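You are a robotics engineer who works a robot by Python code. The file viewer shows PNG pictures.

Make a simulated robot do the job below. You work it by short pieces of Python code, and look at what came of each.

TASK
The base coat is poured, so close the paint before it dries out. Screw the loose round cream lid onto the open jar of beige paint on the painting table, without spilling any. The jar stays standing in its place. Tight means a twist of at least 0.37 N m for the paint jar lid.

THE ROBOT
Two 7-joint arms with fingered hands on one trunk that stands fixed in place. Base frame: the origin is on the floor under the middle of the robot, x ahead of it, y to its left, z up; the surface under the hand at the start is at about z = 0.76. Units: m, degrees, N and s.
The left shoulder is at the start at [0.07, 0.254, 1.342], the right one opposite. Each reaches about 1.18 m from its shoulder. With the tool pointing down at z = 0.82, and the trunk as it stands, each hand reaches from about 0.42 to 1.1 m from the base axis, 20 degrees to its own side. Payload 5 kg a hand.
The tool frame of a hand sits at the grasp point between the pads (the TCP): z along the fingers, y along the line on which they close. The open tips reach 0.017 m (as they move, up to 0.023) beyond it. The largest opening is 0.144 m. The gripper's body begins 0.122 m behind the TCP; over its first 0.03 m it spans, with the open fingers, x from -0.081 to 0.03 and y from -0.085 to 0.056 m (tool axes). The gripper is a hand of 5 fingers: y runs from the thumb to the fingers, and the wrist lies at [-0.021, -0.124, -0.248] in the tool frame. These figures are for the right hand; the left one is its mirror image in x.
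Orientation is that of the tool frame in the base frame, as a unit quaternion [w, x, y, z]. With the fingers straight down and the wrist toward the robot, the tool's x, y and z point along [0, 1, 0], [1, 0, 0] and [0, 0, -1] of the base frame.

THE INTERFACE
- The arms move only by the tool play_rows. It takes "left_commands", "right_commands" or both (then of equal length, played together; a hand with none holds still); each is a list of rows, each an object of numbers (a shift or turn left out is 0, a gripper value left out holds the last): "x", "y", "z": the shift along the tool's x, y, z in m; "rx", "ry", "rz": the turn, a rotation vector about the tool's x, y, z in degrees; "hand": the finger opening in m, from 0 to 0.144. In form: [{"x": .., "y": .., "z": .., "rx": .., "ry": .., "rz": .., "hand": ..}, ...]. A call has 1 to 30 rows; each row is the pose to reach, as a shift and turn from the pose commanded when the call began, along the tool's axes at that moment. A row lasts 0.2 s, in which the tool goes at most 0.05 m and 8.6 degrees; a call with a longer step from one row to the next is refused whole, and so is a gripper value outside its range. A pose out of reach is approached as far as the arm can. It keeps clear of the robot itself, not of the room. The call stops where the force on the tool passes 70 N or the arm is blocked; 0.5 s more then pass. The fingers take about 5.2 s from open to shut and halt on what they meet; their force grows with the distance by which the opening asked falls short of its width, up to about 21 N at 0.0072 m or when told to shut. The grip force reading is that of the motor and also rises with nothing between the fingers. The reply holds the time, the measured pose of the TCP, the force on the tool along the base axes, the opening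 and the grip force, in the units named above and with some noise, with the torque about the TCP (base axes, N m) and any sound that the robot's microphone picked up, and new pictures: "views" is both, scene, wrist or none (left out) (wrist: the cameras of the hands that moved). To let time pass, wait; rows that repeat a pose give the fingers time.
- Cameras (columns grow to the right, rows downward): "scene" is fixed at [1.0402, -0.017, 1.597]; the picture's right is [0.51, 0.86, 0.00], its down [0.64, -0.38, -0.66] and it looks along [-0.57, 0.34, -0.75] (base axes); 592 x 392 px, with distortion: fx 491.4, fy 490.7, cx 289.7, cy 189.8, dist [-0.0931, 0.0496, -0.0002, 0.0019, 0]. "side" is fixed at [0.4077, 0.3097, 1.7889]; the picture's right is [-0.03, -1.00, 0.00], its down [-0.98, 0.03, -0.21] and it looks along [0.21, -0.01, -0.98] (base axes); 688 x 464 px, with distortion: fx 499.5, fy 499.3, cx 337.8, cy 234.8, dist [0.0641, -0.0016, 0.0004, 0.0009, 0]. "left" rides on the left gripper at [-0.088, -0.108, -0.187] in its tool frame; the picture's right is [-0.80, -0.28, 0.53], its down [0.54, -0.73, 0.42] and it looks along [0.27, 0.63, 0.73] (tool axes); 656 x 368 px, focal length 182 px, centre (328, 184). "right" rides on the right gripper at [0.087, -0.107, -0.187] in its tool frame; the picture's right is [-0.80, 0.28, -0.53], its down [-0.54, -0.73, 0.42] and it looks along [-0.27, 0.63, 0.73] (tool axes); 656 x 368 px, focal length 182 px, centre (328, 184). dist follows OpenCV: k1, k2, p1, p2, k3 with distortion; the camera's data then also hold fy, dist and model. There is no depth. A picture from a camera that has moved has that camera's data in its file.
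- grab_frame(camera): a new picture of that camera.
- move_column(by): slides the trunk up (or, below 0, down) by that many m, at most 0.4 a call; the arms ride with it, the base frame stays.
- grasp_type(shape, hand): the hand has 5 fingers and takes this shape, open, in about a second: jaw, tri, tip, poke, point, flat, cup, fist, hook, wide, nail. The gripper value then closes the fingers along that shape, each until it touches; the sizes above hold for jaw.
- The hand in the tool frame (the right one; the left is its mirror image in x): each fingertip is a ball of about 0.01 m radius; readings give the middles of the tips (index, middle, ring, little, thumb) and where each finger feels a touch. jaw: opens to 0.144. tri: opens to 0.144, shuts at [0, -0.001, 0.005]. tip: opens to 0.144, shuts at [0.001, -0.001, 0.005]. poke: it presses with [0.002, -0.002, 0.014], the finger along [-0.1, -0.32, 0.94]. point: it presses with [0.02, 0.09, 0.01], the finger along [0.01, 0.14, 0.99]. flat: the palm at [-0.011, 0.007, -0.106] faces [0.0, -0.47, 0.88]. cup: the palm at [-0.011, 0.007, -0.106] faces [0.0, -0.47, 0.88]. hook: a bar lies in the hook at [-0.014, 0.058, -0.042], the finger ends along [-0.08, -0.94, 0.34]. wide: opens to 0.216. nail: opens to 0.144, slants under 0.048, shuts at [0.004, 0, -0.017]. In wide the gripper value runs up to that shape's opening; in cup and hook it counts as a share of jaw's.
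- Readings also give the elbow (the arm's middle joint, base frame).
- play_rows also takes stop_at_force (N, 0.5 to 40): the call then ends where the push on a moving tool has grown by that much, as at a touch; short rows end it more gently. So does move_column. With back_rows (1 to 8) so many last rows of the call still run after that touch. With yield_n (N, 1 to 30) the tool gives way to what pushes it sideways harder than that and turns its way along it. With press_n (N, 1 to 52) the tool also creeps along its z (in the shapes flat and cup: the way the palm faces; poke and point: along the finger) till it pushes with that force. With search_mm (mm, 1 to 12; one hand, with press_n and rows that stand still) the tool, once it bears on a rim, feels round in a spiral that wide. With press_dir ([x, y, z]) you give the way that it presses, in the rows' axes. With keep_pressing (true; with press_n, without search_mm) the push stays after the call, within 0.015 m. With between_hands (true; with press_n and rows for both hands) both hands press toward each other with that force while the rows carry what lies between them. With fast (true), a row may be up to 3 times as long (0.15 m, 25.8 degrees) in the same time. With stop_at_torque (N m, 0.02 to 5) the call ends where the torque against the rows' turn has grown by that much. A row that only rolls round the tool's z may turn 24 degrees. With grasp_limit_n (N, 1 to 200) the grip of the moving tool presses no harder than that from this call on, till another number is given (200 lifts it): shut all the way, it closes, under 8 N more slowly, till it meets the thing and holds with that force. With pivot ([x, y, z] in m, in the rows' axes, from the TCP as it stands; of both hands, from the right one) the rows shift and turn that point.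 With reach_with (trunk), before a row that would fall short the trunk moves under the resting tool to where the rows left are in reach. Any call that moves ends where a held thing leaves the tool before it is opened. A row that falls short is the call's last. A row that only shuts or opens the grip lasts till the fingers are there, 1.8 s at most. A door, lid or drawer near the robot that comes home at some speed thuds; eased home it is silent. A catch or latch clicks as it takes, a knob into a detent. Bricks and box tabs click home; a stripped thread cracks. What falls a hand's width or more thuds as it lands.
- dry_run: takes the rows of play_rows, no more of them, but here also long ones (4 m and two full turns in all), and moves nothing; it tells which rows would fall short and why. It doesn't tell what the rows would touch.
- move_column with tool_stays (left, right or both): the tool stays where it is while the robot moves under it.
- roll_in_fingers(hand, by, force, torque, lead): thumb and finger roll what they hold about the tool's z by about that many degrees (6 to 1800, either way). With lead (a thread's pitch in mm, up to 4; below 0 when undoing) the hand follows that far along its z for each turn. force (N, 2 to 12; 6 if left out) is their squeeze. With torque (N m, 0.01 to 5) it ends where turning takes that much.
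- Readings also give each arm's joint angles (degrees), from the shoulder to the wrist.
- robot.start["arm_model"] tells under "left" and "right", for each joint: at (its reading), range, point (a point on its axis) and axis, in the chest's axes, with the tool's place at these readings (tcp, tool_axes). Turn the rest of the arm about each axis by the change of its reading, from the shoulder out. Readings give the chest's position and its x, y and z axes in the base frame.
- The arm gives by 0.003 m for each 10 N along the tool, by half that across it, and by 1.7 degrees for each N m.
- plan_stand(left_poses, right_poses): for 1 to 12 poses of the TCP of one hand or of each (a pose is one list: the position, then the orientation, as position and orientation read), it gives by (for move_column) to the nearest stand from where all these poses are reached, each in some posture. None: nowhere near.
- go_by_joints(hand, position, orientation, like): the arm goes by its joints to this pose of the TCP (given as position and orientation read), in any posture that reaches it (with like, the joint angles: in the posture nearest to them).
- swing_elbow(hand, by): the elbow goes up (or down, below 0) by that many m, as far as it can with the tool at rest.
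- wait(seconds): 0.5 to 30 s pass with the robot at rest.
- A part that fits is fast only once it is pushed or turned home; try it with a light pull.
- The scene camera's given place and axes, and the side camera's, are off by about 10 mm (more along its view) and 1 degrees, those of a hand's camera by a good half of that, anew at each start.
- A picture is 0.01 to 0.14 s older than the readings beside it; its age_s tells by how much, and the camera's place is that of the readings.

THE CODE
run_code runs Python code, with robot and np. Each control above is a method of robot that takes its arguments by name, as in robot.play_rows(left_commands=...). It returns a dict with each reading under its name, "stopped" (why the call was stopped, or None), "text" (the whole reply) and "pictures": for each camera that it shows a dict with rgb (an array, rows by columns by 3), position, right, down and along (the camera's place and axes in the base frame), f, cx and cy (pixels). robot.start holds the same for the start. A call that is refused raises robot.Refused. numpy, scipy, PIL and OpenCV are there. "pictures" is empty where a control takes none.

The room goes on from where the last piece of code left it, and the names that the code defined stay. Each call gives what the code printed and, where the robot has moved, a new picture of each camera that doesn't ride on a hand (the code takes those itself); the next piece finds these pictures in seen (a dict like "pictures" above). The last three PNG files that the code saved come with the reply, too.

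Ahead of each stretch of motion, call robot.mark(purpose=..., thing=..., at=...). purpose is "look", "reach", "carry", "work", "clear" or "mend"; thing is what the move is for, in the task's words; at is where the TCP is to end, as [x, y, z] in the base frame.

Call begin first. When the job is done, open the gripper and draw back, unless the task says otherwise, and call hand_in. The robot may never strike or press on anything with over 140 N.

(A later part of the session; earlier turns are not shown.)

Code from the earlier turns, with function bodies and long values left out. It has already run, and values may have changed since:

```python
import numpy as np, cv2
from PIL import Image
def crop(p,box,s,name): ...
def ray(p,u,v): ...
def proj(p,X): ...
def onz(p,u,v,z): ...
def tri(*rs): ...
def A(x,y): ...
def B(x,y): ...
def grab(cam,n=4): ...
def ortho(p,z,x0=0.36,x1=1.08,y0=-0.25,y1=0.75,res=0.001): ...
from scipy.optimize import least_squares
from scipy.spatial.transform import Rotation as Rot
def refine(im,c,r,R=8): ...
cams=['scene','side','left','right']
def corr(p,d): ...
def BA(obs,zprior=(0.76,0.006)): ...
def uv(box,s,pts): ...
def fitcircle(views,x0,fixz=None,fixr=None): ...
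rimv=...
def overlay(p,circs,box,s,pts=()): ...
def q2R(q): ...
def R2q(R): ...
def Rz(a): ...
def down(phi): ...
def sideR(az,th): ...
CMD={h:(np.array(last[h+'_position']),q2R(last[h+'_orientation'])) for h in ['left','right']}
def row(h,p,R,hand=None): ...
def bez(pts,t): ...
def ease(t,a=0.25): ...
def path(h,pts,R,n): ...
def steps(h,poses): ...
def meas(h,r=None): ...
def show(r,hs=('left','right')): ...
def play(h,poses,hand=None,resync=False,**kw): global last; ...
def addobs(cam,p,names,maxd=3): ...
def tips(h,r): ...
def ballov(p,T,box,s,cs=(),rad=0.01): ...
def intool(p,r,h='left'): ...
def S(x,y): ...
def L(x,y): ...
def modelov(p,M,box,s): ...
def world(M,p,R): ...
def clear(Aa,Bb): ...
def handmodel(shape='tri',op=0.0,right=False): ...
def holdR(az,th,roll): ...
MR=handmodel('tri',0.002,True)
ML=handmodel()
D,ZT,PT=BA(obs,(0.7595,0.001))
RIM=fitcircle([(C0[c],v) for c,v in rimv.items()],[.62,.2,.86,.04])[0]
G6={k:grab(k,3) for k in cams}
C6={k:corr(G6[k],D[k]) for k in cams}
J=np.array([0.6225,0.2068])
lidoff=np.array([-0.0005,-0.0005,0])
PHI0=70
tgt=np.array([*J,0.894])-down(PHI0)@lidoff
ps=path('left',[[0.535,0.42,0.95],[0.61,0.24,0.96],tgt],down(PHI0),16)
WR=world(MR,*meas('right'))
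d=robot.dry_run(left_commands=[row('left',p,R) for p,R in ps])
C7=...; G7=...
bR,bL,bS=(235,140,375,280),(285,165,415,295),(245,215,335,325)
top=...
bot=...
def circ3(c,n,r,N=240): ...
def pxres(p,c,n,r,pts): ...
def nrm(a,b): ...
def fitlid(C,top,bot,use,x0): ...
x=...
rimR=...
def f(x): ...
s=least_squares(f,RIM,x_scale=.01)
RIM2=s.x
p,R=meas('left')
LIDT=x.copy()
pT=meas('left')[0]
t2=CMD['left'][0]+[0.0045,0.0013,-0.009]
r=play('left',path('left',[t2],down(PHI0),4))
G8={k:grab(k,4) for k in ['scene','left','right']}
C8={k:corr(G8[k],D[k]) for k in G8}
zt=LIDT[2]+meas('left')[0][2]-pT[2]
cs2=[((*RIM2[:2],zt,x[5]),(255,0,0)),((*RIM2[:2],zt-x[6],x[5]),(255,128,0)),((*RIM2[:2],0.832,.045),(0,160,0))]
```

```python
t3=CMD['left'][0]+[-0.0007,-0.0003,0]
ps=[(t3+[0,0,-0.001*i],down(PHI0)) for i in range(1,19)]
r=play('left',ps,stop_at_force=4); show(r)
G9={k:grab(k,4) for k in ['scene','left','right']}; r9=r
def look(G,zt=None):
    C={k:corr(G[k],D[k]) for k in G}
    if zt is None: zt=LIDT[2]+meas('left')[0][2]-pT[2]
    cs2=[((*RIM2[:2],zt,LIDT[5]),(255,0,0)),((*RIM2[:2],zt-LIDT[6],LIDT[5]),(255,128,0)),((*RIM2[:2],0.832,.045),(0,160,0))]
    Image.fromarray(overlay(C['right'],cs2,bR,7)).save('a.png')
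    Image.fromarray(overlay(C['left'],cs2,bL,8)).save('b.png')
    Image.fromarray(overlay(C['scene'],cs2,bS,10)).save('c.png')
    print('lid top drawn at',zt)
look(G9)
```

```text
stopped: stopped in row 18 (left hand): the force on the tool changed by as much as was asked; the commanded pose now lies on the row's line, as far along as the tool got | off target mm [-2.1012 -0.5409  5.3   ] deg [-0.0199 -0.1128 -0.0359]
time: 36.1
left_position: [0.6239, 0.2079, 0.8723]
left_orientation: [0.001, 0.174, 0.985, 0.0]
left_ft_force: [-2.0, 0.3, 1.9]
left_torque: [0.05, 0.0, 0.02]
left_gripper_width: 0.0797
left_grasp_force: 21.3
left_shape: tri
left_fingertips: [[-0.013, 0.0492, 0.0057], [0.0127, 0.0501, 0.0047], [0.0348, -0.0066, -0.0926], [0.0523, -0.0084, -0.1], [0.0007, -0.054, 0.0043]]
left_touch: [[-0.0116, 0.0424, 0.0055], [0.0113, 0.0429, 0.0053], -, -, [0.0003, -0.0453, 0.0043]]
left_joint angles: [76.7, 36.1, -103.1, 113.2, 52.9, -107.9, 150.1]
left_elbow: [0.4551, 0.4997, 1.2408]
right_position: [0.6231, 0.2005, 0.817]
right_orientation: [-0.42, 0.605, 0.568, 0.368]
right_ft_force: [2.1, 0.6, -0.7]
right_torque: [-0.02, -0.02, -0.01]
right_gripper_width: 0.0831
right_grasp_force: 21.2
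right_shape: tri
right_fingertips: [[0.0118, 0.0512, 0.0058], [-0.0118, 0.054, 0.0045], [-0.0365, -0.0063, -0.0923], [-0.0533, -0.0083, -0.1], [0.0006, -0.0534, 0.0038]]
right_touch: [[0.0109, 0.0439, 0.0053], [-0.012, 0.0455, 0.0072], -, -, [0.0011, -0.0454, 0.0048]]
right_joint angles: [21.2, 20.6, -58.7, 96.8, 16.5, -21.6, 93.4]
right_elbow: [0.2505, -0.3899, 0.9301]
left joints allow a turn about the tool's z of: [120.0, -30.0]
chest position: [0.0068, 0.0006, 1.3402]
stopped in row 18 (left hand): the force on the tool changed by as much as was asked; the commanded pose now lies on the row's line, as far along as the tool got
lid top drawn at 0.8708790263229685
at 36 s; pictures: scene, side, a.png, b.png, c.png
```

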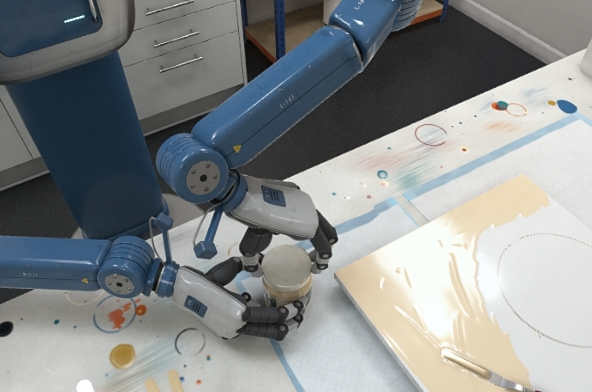

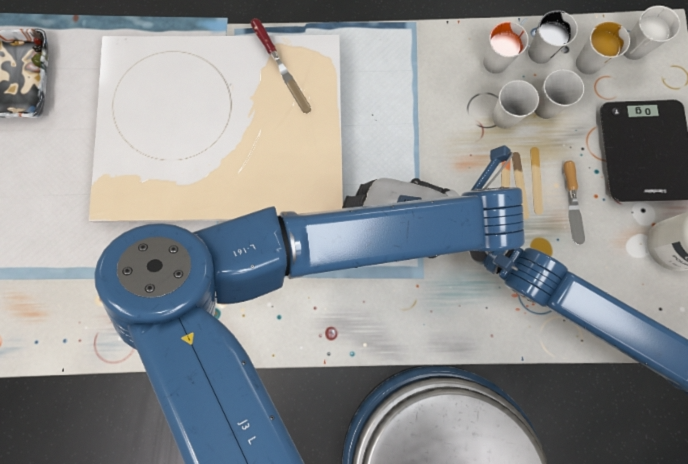

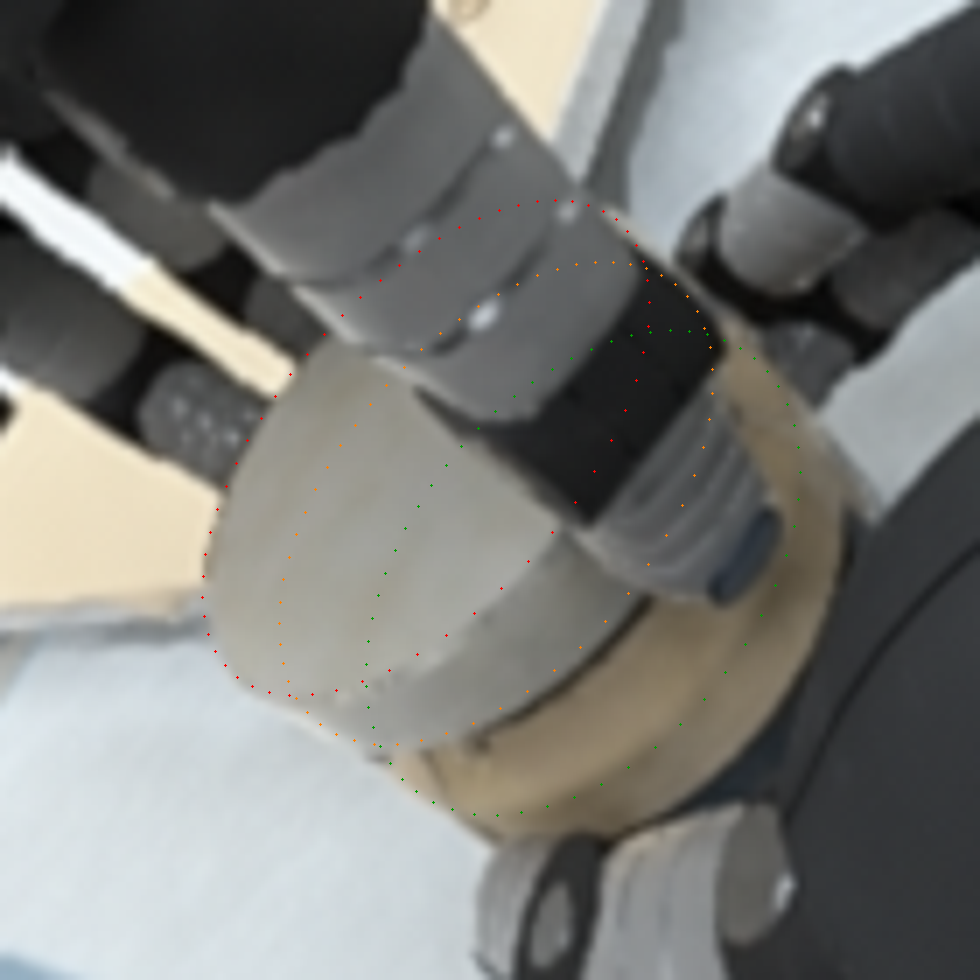

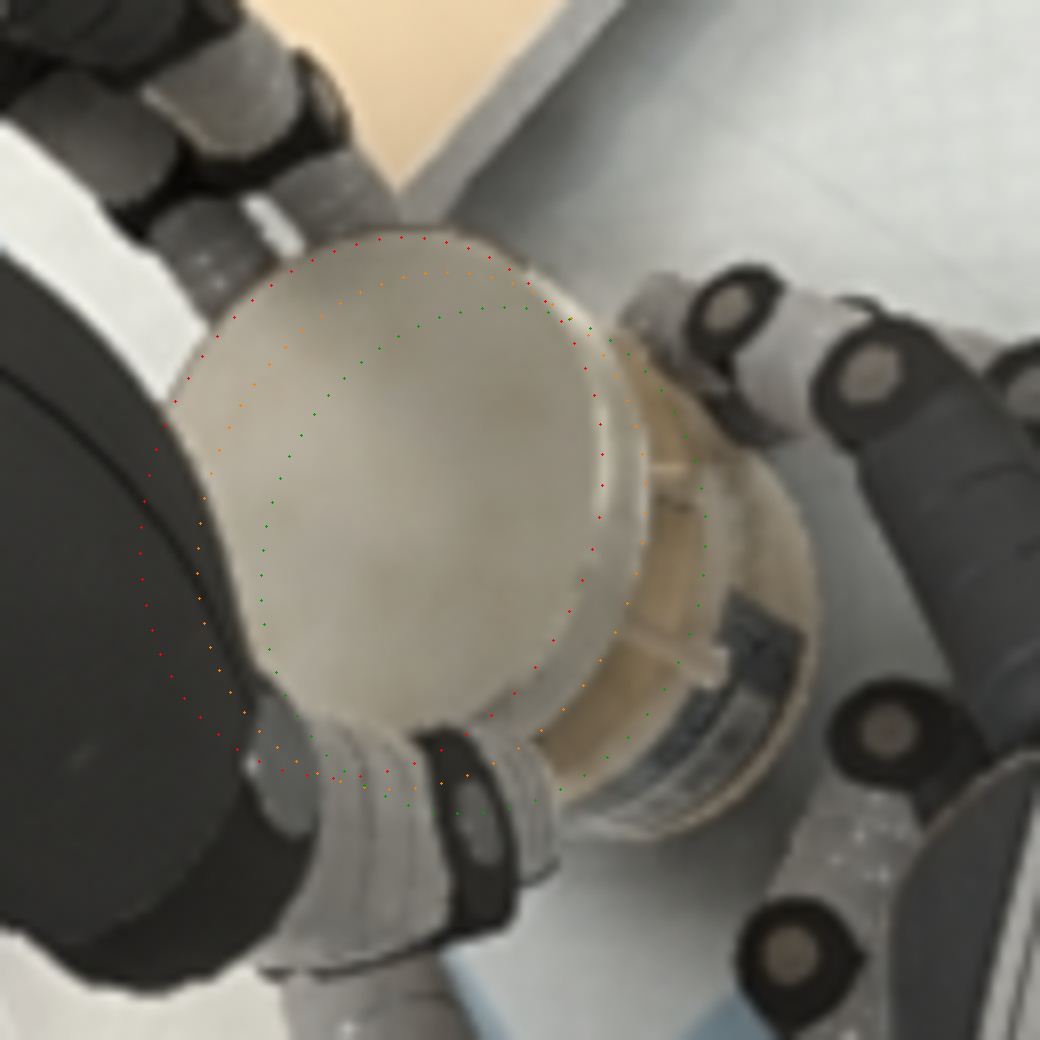

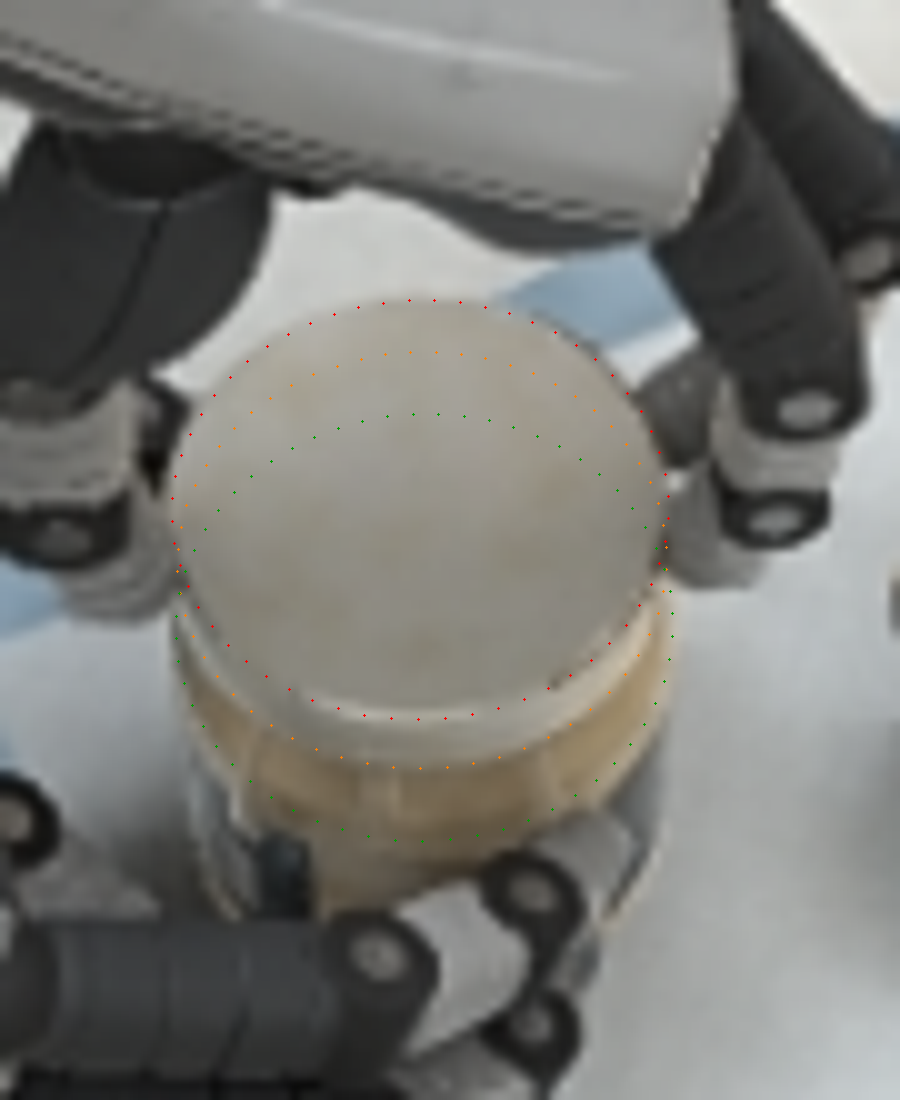

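```python
CMD['left']=(np.array([t3[0],t3[1],0.8723]),down(PHI0))
CEN=np.array([0.6238,0.2074])
def turn(a0,a1,n,cen=CEN,blend=6,dz=0,e=0.1):
    p0=CMD['left'][0]; out=[]
    for i in range(1,n+1):
        s=ease(i/n,e) if e else i/n; w=min(1,i/blend)
        out.append((np.array([*(p0[:2]*(1-w)+cen*w),p0[2]+dz*s]),down(a0+(a1-a0)*s)))
    return out
ps=turn(70,-130,28)
print(steps('left',ps))
print(robot.dry_run(left_commands=[row('left',p,R) for p,R in ps])['text'])
WR=world(MR,*meas('right'))
print([(a,int(1000*clear(WR,world(ML,np.array([*J,0.869]),down(a)))),int(1000*clear(WR,world(handmodel('tri',0.009),np.array([*J,0.869]),down(a))))) for a in range(70,-141,-15)])
```

```text
(np.float64(0.00040580865469091624), np.float64(7.936507936507961))
left hand would fall short: row 25, 26, 27, 28 (row 25: joint 6, 7 at its end (1 is at the shoulder); short by 0.001 m and 142.0 degrees; another posture of the arm reaches the last pose; with reach_with the robot looks for a place from which the rows are in reach)
left fingertips at the last pose, as now bent (base frame): [[0.58, 0.177, 0.866], [0.6, 0.159, 0.866], [0.653, 0.189, 0.963], [0.667, 0.178, 0.971], [0.657, 0.246, 0.867]]
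[(70, 16, 9), (55, 11, 4), (40, 9, 2), (25, 10, 6), (10, 14, 12), (-5, 11, 8), (-20, 10, 4), (-35, 10, 4), (-50, 10, 4), (-65, 6, 2), (-80, 10, 4), (-95, 18, 11), (-110, 12, 6), (-125, 8, 2), (-140, 8, 3)]
at 36 s; pictures: scene, side
```

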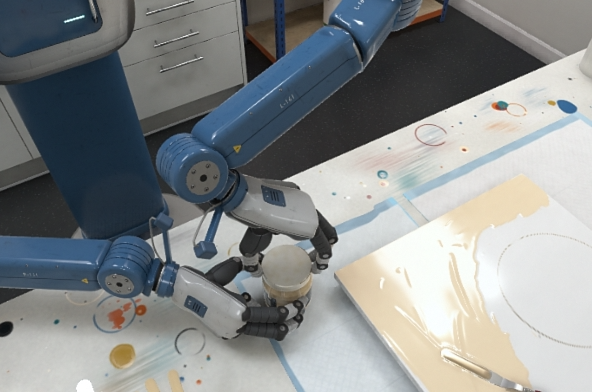

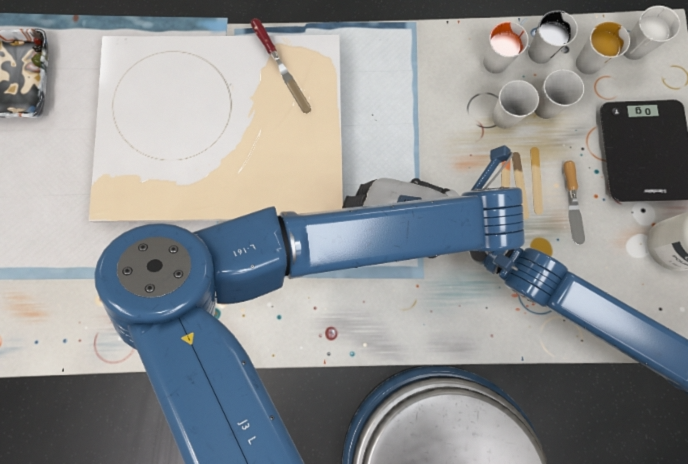

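```python
robot.mark(purpose="work",thing="cream lid",at=[float(J[0]),float(J[1]),0.869])
def yaw(h='left'):
    R=meas(h)[1]; return np.degrees(np.arctan2(R[1,1],R[0,1]))
ps=turn(70,-95,24)
d=robot.dry_run(left_commands=[row('left',p,R) for p,R in ps]); print(d['text'])
if 'every row' in d['text']:
    r=play('left',ps,press_n=4,stop_at_torque=0.25,resync=True); show(r); print('yaw',yaw())
    G10={k:grab(k,3) for k in ['scene','left','right']}; r10=r
    look(G10)
```

```text
every row is in reach
left fingertips at the last pose, as now bent (base frame): [[0.605, 0.158, 0.866], [0.63, 0.155, 0.866], [0.657, 0.21, 0.963], [0.674, 0.209, 0.971], [0.628, 0.258, 0.867]]
stopped: None | off target mm [-0.1 -0.8 -2.7] deg [-0.1195 -0.1095  0.1852]
time: 41.2
left_position: [0.6237, 0.2066, 0.8696]
left_orientation: [0.001, 0.999, -0.042, 0.001]
left_ft_force: [-1.9, 0.8, 3.4]
left_torque: [0.09, 0.05, 0.08]
left_gripper_width: 0.079
left_grasp_force: 20.5
left_shape: tri
left_fingertips: [[-0.013, 0.0492, 0.0057], [0.0127, 0.0492, 0.0047], [0.0348, -0.0063, -0.0934], [0.0523, -0.0084, -0.1], [-0.0009, -0.0529, 0.004]]
left_touch: [[-0.0118, 0.0418, 0.0046], [0.0111, 0.0421, 0.005], -, -, [-0.0024, -0.0443, 0.0046]]
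left_joint angles: [89.2, 52.2, -117.0, 101.8, 121.9, -41.0, -68.5]
left_elbow: [0.3821, 0.6047, 1.3215]
right_position: [0.624, 0.1997, 0.8168]
right_orientation: [-0.419, 0.605, 0.567, 0.37]
right_ft_force: [2.1, -1.4, 0.3]
right_torque: [-0.02, -0.07, -0.06]
right_gripper_width: 0.0826
right_grasp_force: 21.1
right_shape: tri
right_fingertips: [[0.0118, 0.0512, 0.0058], [-0.0118, 0.054, 0.0045], [-0.0365, -0.0063, -0.0923], [-0.0533, -0.0083, -0.1], [0.0006, -0.0534, 0.0038]]
right_touch: [[0.0103, 0.0441, 0.0048], [-0.0122, 0.0462, 0.0073], -, -, [0.0009, -0.0451, 0.0045]]
right_joint angles: [21.0, 20.6, -58.5, 96.8, 16.3, -21.6, 93.3]
right_elbow: [0.2501, -0.386, 0.9275]
left joints allow a turn about the tool's z of: [140.0, -20.0]
chest position: [0.0069, 0.0012, 1.3402]
yaw -94.81494190268633
lid top drawn at 0.8681790263229686
at 41 s; pictures: scene, side, a.png, b.png, c.png
```

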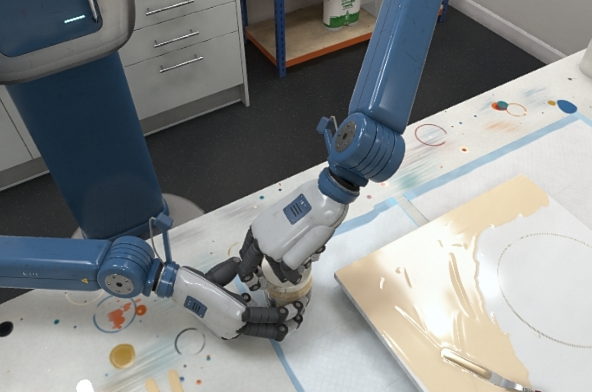

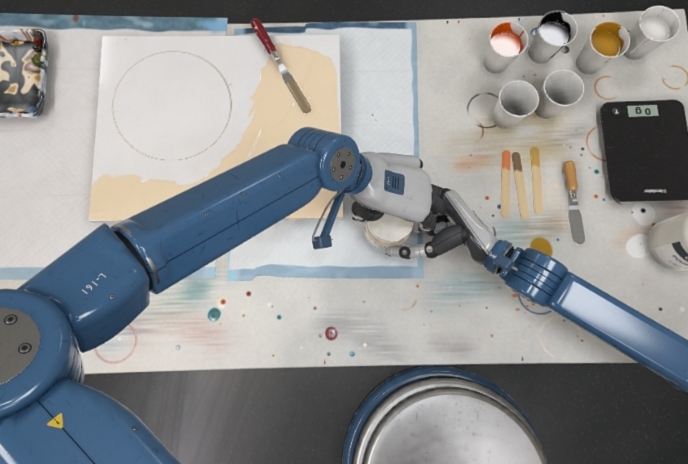

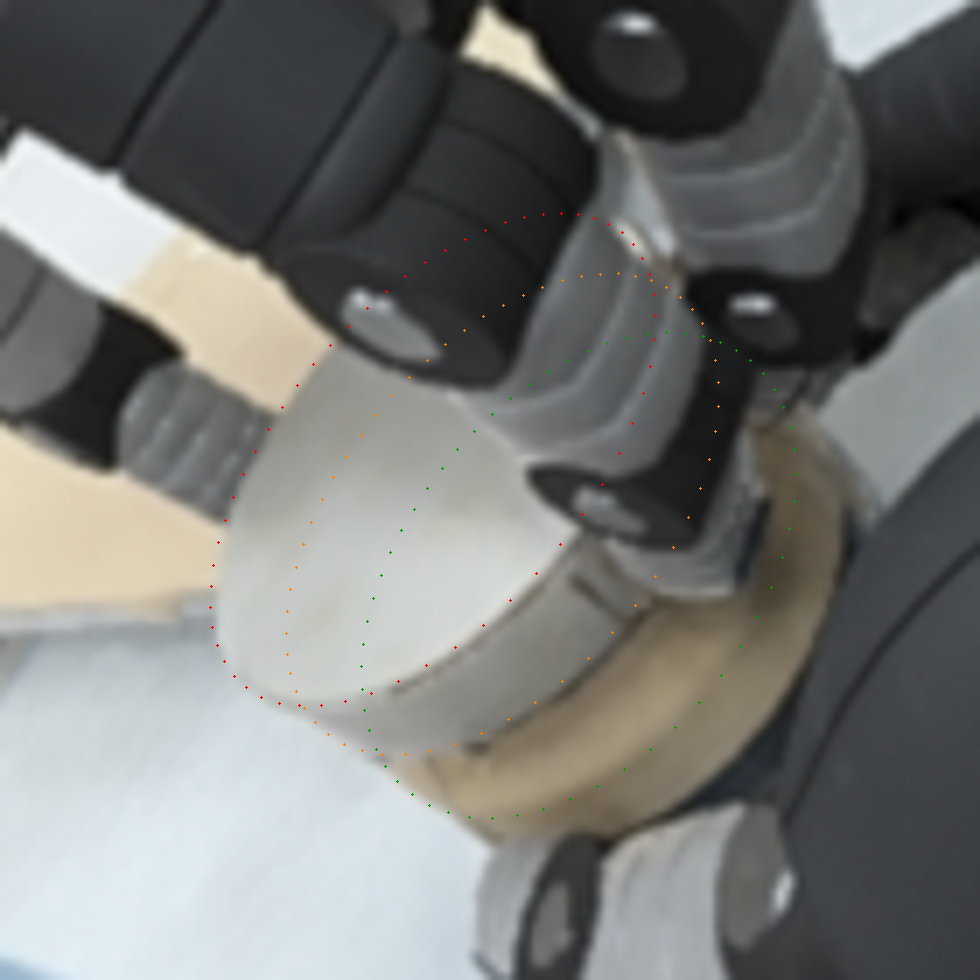

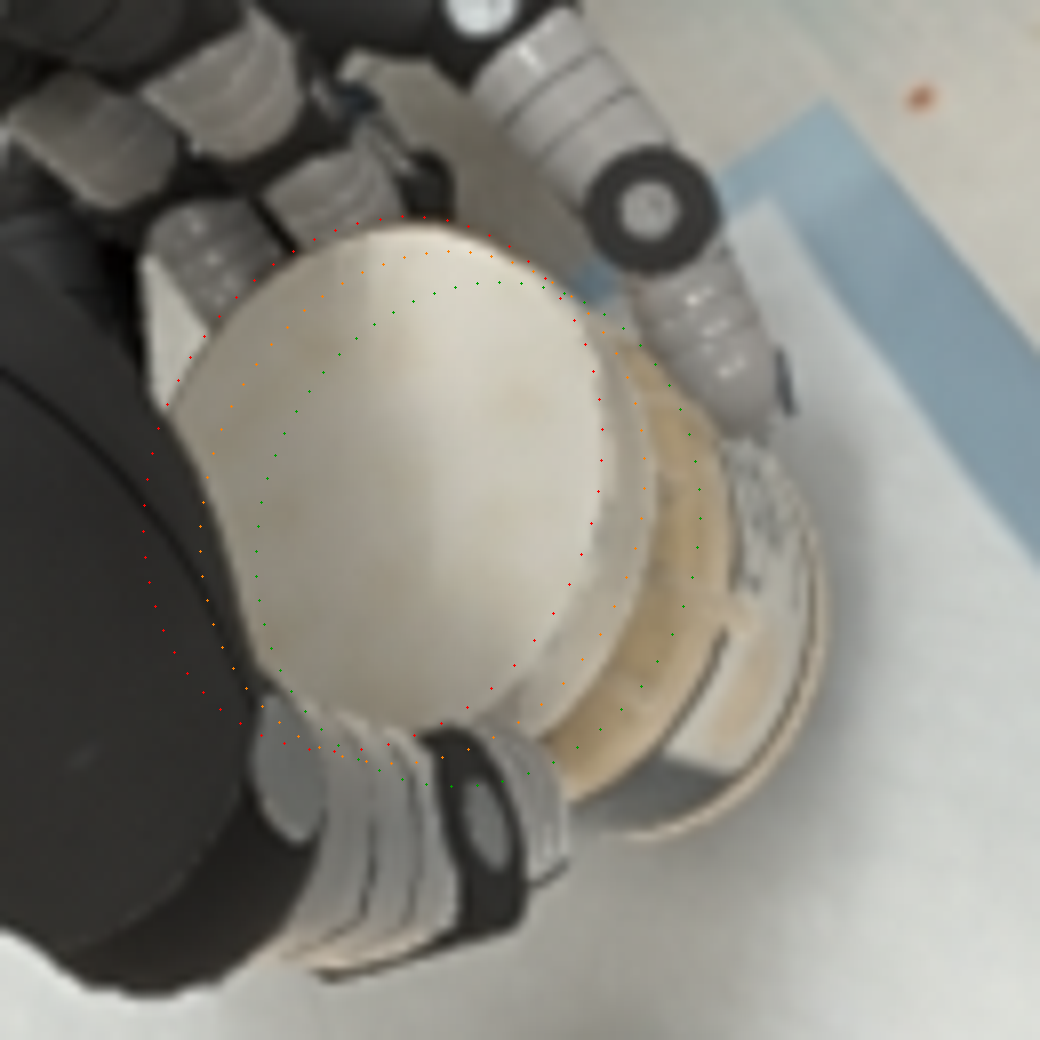

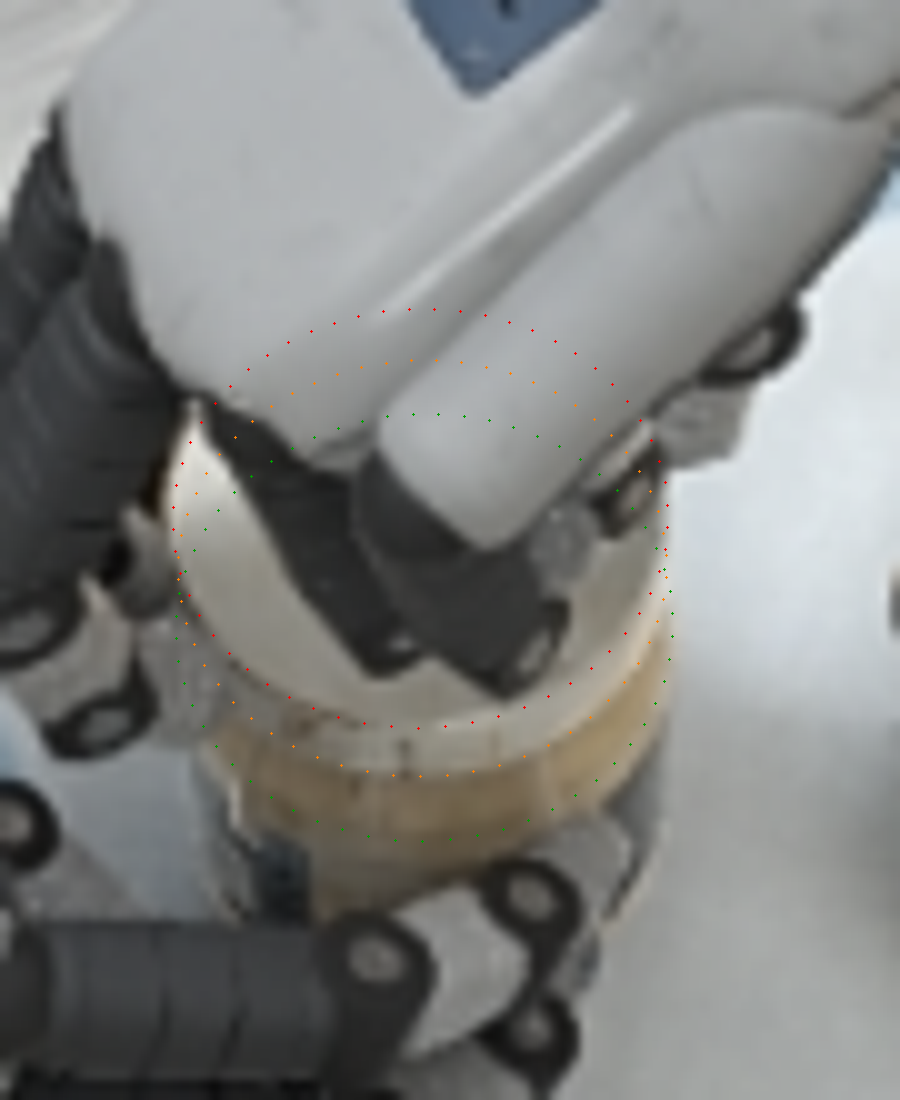

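```python
CMD['left']=(np.array([*CEN,0.8696]),down(-95))
ps=turn(-95,-255,20,e=0)
print(robot.dry_run(left_commands=[row('left',p,R) for p,R in ps])['text'])
ps=turn(-95,65,20,e=0)
print(robot.dry_run(left_commands=[row('left',p,R) for p,R in ps])['text'])
WR=world(MR,*meas('right'))
print([(a,int(1000*clear(WR,world(ML,np.array([*J,0.868]),down(a)))),int(1000*clear(WR,world(handmodel('tri',0.009),np.array([*J,0.868]),down(a))))) for a in range(-95,-256,-10)])
angs=list(range(-110,-231,-15))+list(range(-215,41,-15))
print(list(enumerate(angs,1)),robot.dry_run(left_commands=[row('left',[*CEN,0.8696],down(a)) for a in angs])['text'])
```

```text
left hand would fall short: row 19, 20 (row 19: joint 7 at its end (1 is at the shoulder); short by 0.0 m and 4.0 degrees; another posture of the arm reaches the last pose; with reach_with the robot looks for a place from which the rows are in reach)
left fingertips at the last pose, as now bent (base frame): [[0.622, 0.257, 0.863], [0.597, 0.25, 0.863], [0.59, 0.191, 0.961], [0.574, 0.185, 0.968], [0.637, 0.155, 0.864]]
every row is in reach
left fingertips at the last pose, as now bent (base frame): [[0.655, 0.245, 0.863], [0.631, 0.256, 0.863], [0.588, 0.215, 0.961], [0.571, 0.221, 0.968], [0.601, 0.157, 0.864]]
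[(-95, 18, 11), (-105, 14, 7), (-115, 10, 4), (-125, 8, 2), (-135, 7, 2), (-145, 9, 4), (-155, 9, 4), (-165, 10, 6), (-175, 12, 10), (-185, 13, 12), (-195, 10, 7), (-205, 9, 4), (-215, 9, 3), (-225, 10, 3), (-235, 12, 5), (-245, 16, 9), (-255, 21, 15)]
[(1, -110), (2, -125), (3, -140), (4, -155), (5, -170), (6, -185), (7, -200), (8, -215), (9, -230)] every row is in reach
left fingertips at the last pose, as now bent (base frame): [[0.601, 0.252, 0.863], [0.581, 0.235, 0.863], [0.599, 0.179, 0.961], [0.587, 0.166, 0.968], [0.657, 0.166, 0.864]]
at 41 s; pictures: scene, side
```

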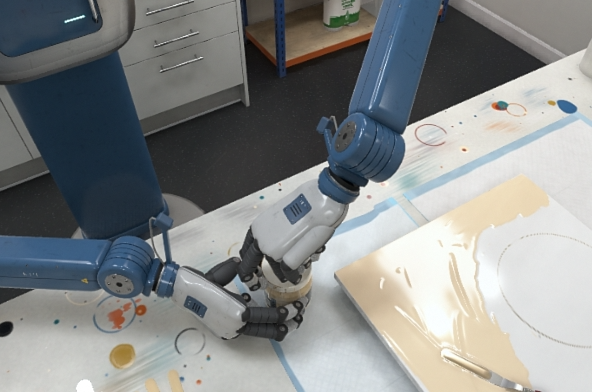

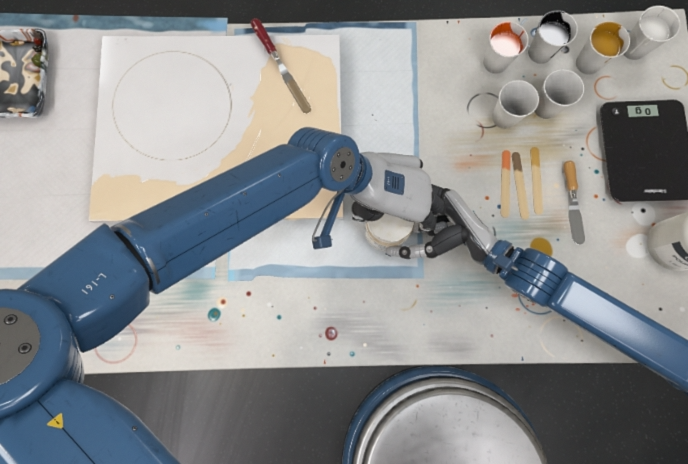

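```python
ps=turn(-95,-230,28,cen=CEN+[-0.0008,0.0002],e=0.06)
d=robot.dry_run(left_commands=[row('left',p,R) for p,R in ps]); print(d['text'],steps('left',ps))
if 'every row' in d['text']:
    r=play('left',ps,press_n=4,stop_at_torque=0.22,resync=True); show(r); print('yaw',yaw())
    G11={k:grab(k,3) for k in ['scene','left','right']}; r11=r
    look(G11)
```

```text
every row is in reach
left fingertips at the last pose, as now bent (base frame): [[0.6, 0.252, 0.863], [0.58, 0.235, 0.863], [0.598, 0.179, 0.961], [0.586, 0.166, 0.968], [0.656, 0.166, 0.864]] (np.float64(0.00013743685418734792), np.float64(5.12917933130701))
stopped: stopped in row 20 (left hand): the torque grew by the amount asked; the commanded pose is now the measured one | off target mm [-1.7 -0.3 -1.1] deg [-0.9323  0.1601 43.19  ]
time: 45.8
left_position: [0.6213, 0.2073, 0.8685]
left_orientation: [-0.004, -0.664, 0.748, -0.007]
left_ft_force: [1.8, 2.1, 1.0]
left_torque: [0.03, 0.2, 0.2]
left_gripper_width: 0.078
left_grasp_force: 20.6
left_shape: tri
left_fingertips: [[-0.0132, 0.0485, 0.0059], [0.0121, 0.0496, 0.0062], [0.0348, -0.0063, -0.0934], [0.0523, -0.0084, -0.1], [-0.0003, -0.0531, 0.0034]]
left_touch: [[-0.0117, 0.0415, 0.0058], [0.0106, 0.0423, 0.0055], -, -, [-0.0009, -0.0443, 0.0038]]
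left_joint angles: [83.9, 32.9, -108.5, 86.2, 112.7, -93.4, -136.8]
left_elbow: [0.4762, 0.4777, 1.2862]
right_position: [0.6247, 0.1993, 0.8161]
right_orientation: [-0.416, 0.608, 0.565, 0.372]
right_ft_force: [-1.3, -1.2, 1.1]
right_torque: [-0.09, -0.09, -0.23]
right_gripper_width: 0.0825
right_grasp_force: 20.8
right_shape: tri
right_fingertips: [[0.0118, 0.0496, 0.005], [-0.012, 0.0527, 0.0046], [-0.0365, -0.0063, -0.0923], [-0.0533, -0.0083, -0.1], [0.0006, -0.0534, 0.0038]]
right_touch: [[0.0109, 0.0433, 0.0045], [-0.0125, 0.0458, 0.0053], -, -, [0.0013, -0.045, 0.0047]]
right_joint angles: [20.1, 20.2, -57.6, 97.2, 15.1, -22.1, 93.4]
right_elbow: [0.2391, -0.3875, 0.9266]
left joints allow a turn about the tool's z of: [50.0, -120.0]
chest position: [0.0061, 0.0022, 1.3416]
stopped in row 20 (left hand): the torque grew by the amount asked; the commanded pose is now the measured one
yaw 173.19322021563974
lid top drawn at 0.8670790263229687
at 46 s; pictures: scene, side, a.png, b.png, c.png
```

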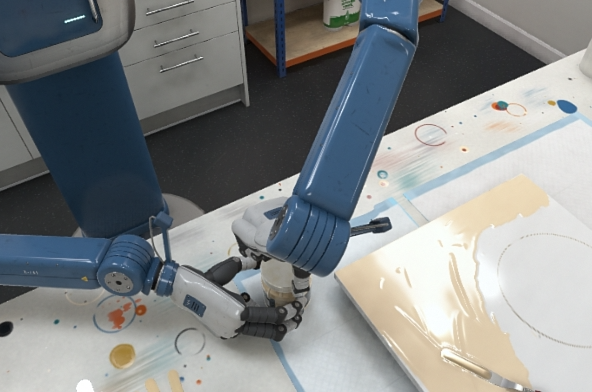

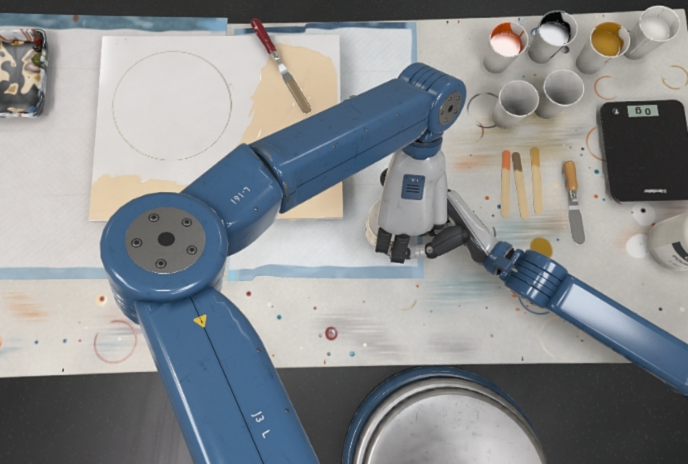

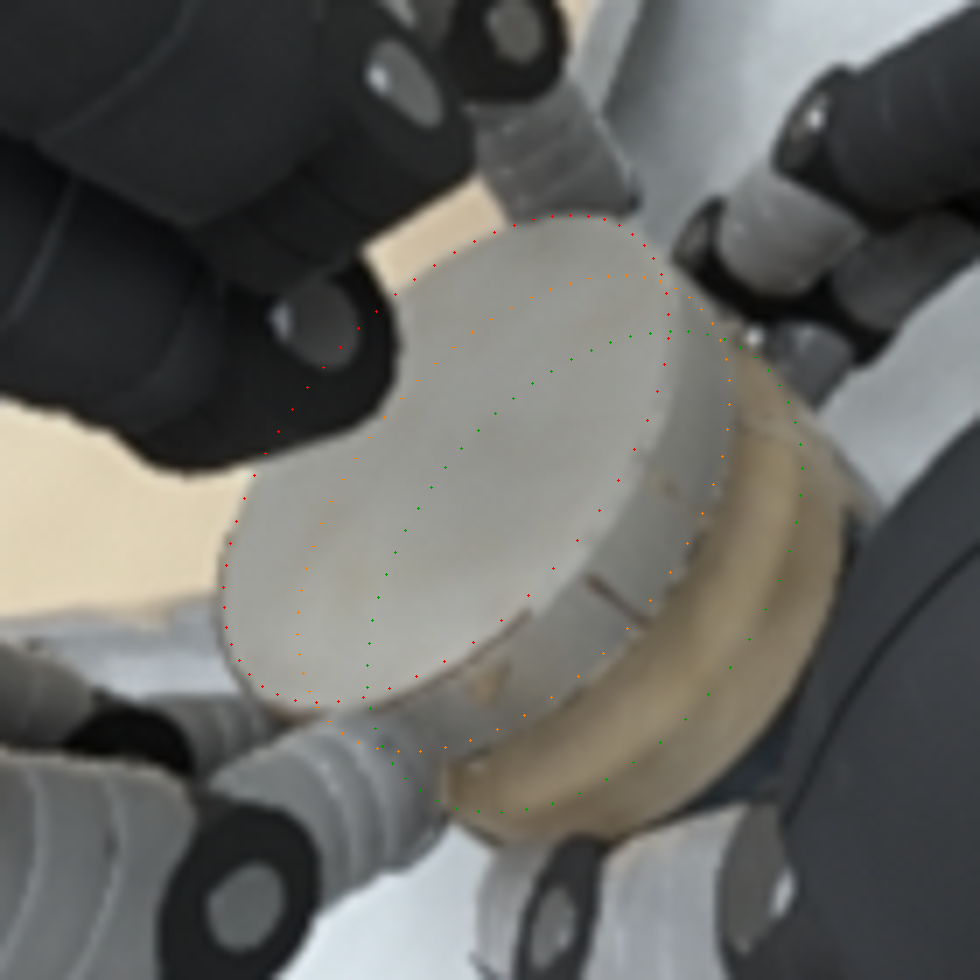

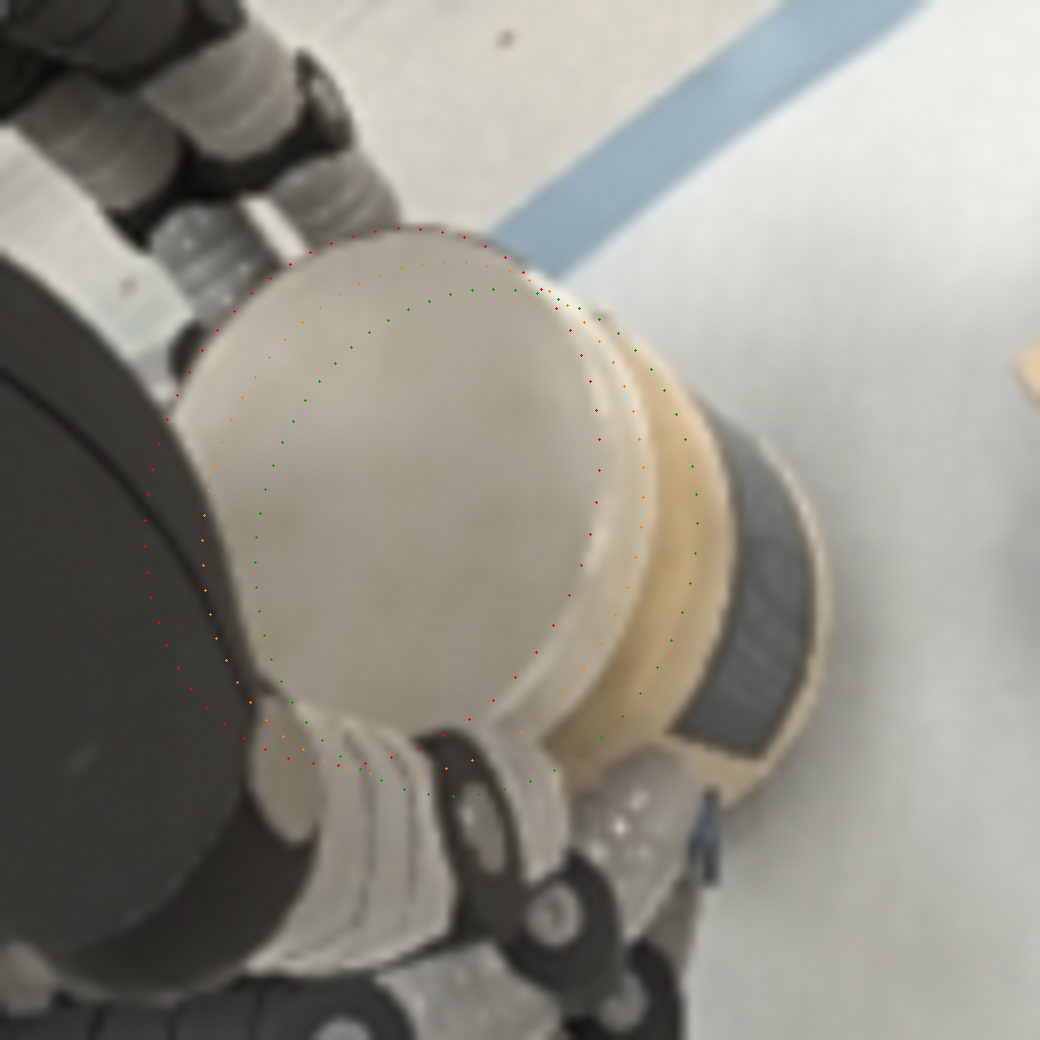

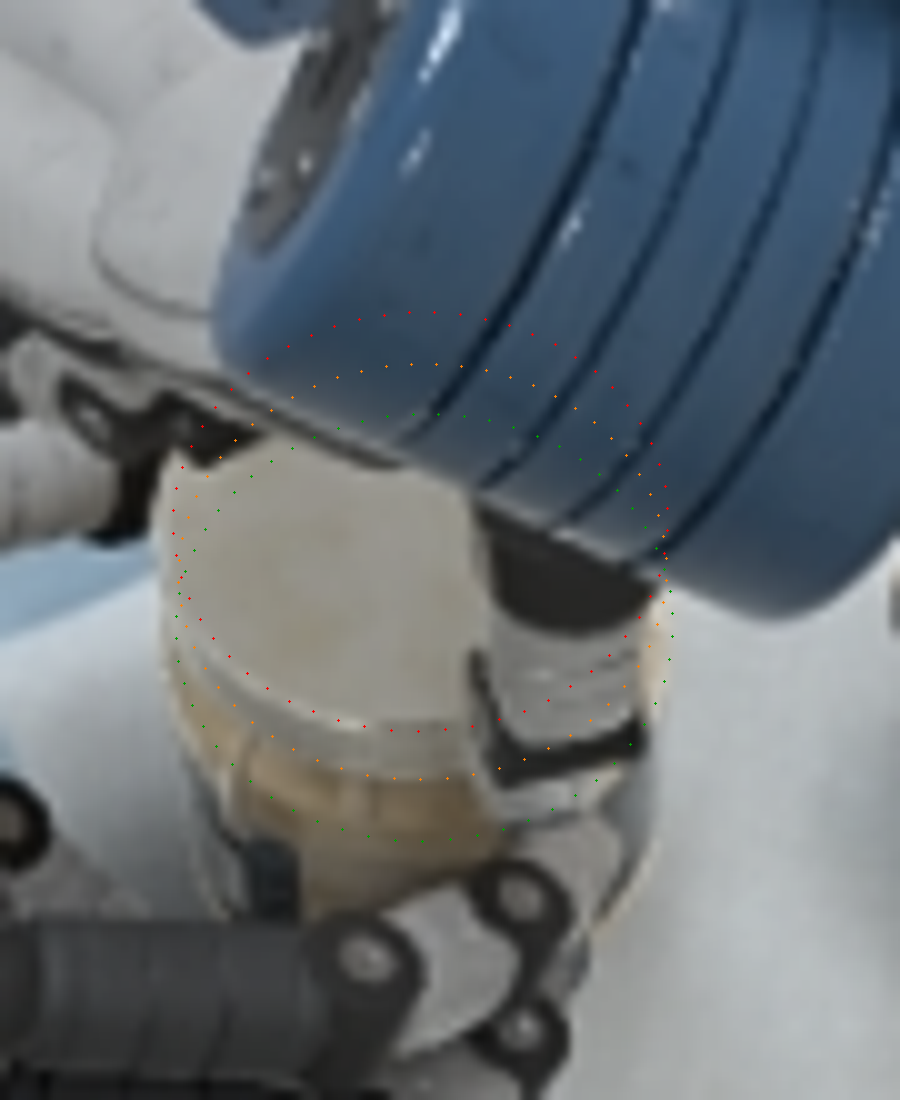

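```python
a0=yaw()-360; p0,R0=CMD['left']
tilt=Rot.from_matrix(R0@down(a0).T).as_rotvec()
ps=[]
for i in range(1,26):
    w=min(1,i/5)
    ps.append((p0+w*np.array([0.0003,0.0003,0]),Rot.from_rotvec(tilt*(1-w)).as_matrix()@down(a0-1.0*i)))
r=play('left',ps,press_n=4,stop_at_torque=0.32,resync=True); show(r); print('yaw',yaw())
G12={k:grab(k,3) for k in ['scene','left','right']}; r12=r
look(G12)
```

```text
stopped: stopped in row 7 (left hand): the torque grew by the amount asked; the commanded pose is now the measured one | off target mm [ 1.7 -0.3 -0.6] deg [ 0.      0.     20.4501]
time: 48.7
left_position: [0.6233, 0.2073, 0.8679]
left_orientation: [0.0, -0.634, 0.774, 0.0]
left_ft_force: [3.5, 0.9, 0.7]
left_torque: [0.0, 0.04, 0.37]
left_gripper_width: 0.0781
left_grasp_force: 21.0
left_shape: tri
left_fingertips: [[-0.0132, 0.0485, 0.0059], [0.012, 0.0489, 0.0046], [0.0348, -0.0063, -0.0934], [0.0523, -0.0084, -0.1], [0.0019, -0.0524, 0.0037]]
left_touch: [[-0.0114, 0.0403, 0.0059], [0.0103, 0.042, 0.0056], -, -, [-0.0001, -0.0445, 0.0039]]
left_joint angles: [83.9, 31.7, -108.8, 86.0, 111.0, -95.4, -139.1]
left_elbow: [0.4808, 0.4706, 1.287]
right_position: [0.6238, 0.1987, 0.8161]
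right_orientation: [-0.411, 0.613, 0.559, 0.377]
right_ft_force: [-3.1, -0.8, 0.5]
right_torque: [-0.04, -0.09, -0.3]
right_gripper_width: 0.0821
right_grasp_force: 21.7
right_shape: tri
right_fingertips: [[0.0118, 0.0496, 0.005], [-0.0115, 0.0516, 0.0055], [-0.0365, -0.0063, -0.0923], [-0.0533, -0.0083, -0.1], [0.0009, -0.0539, 0.0042]]
right_touch: [[0.0116, 0.0433, 0.0054], [-0.0132, 0.0451, 0.007], -, -, [0.0023, -0.0464, 0.0053]]
right_joint angles: [18.8, 19.5, -56.3, 97.5, 13.5, -22.9, 93.5]
right_elbow: [0.2328, -0.3846, 0.9207]
left joints allow a turn about the tool's z of: [50.0, -120.0]
chest position: [0.0062, 0.0018, 1.3417]
stopped in row 7 (left hand): the torque grew by the amount asked; the commanded pose is now the measured one
yaw 168.64328154324915
lid top drawn at 0.8664790263229686
at 49 s; pictures: scene, side, a.png, b.png, c.png
```

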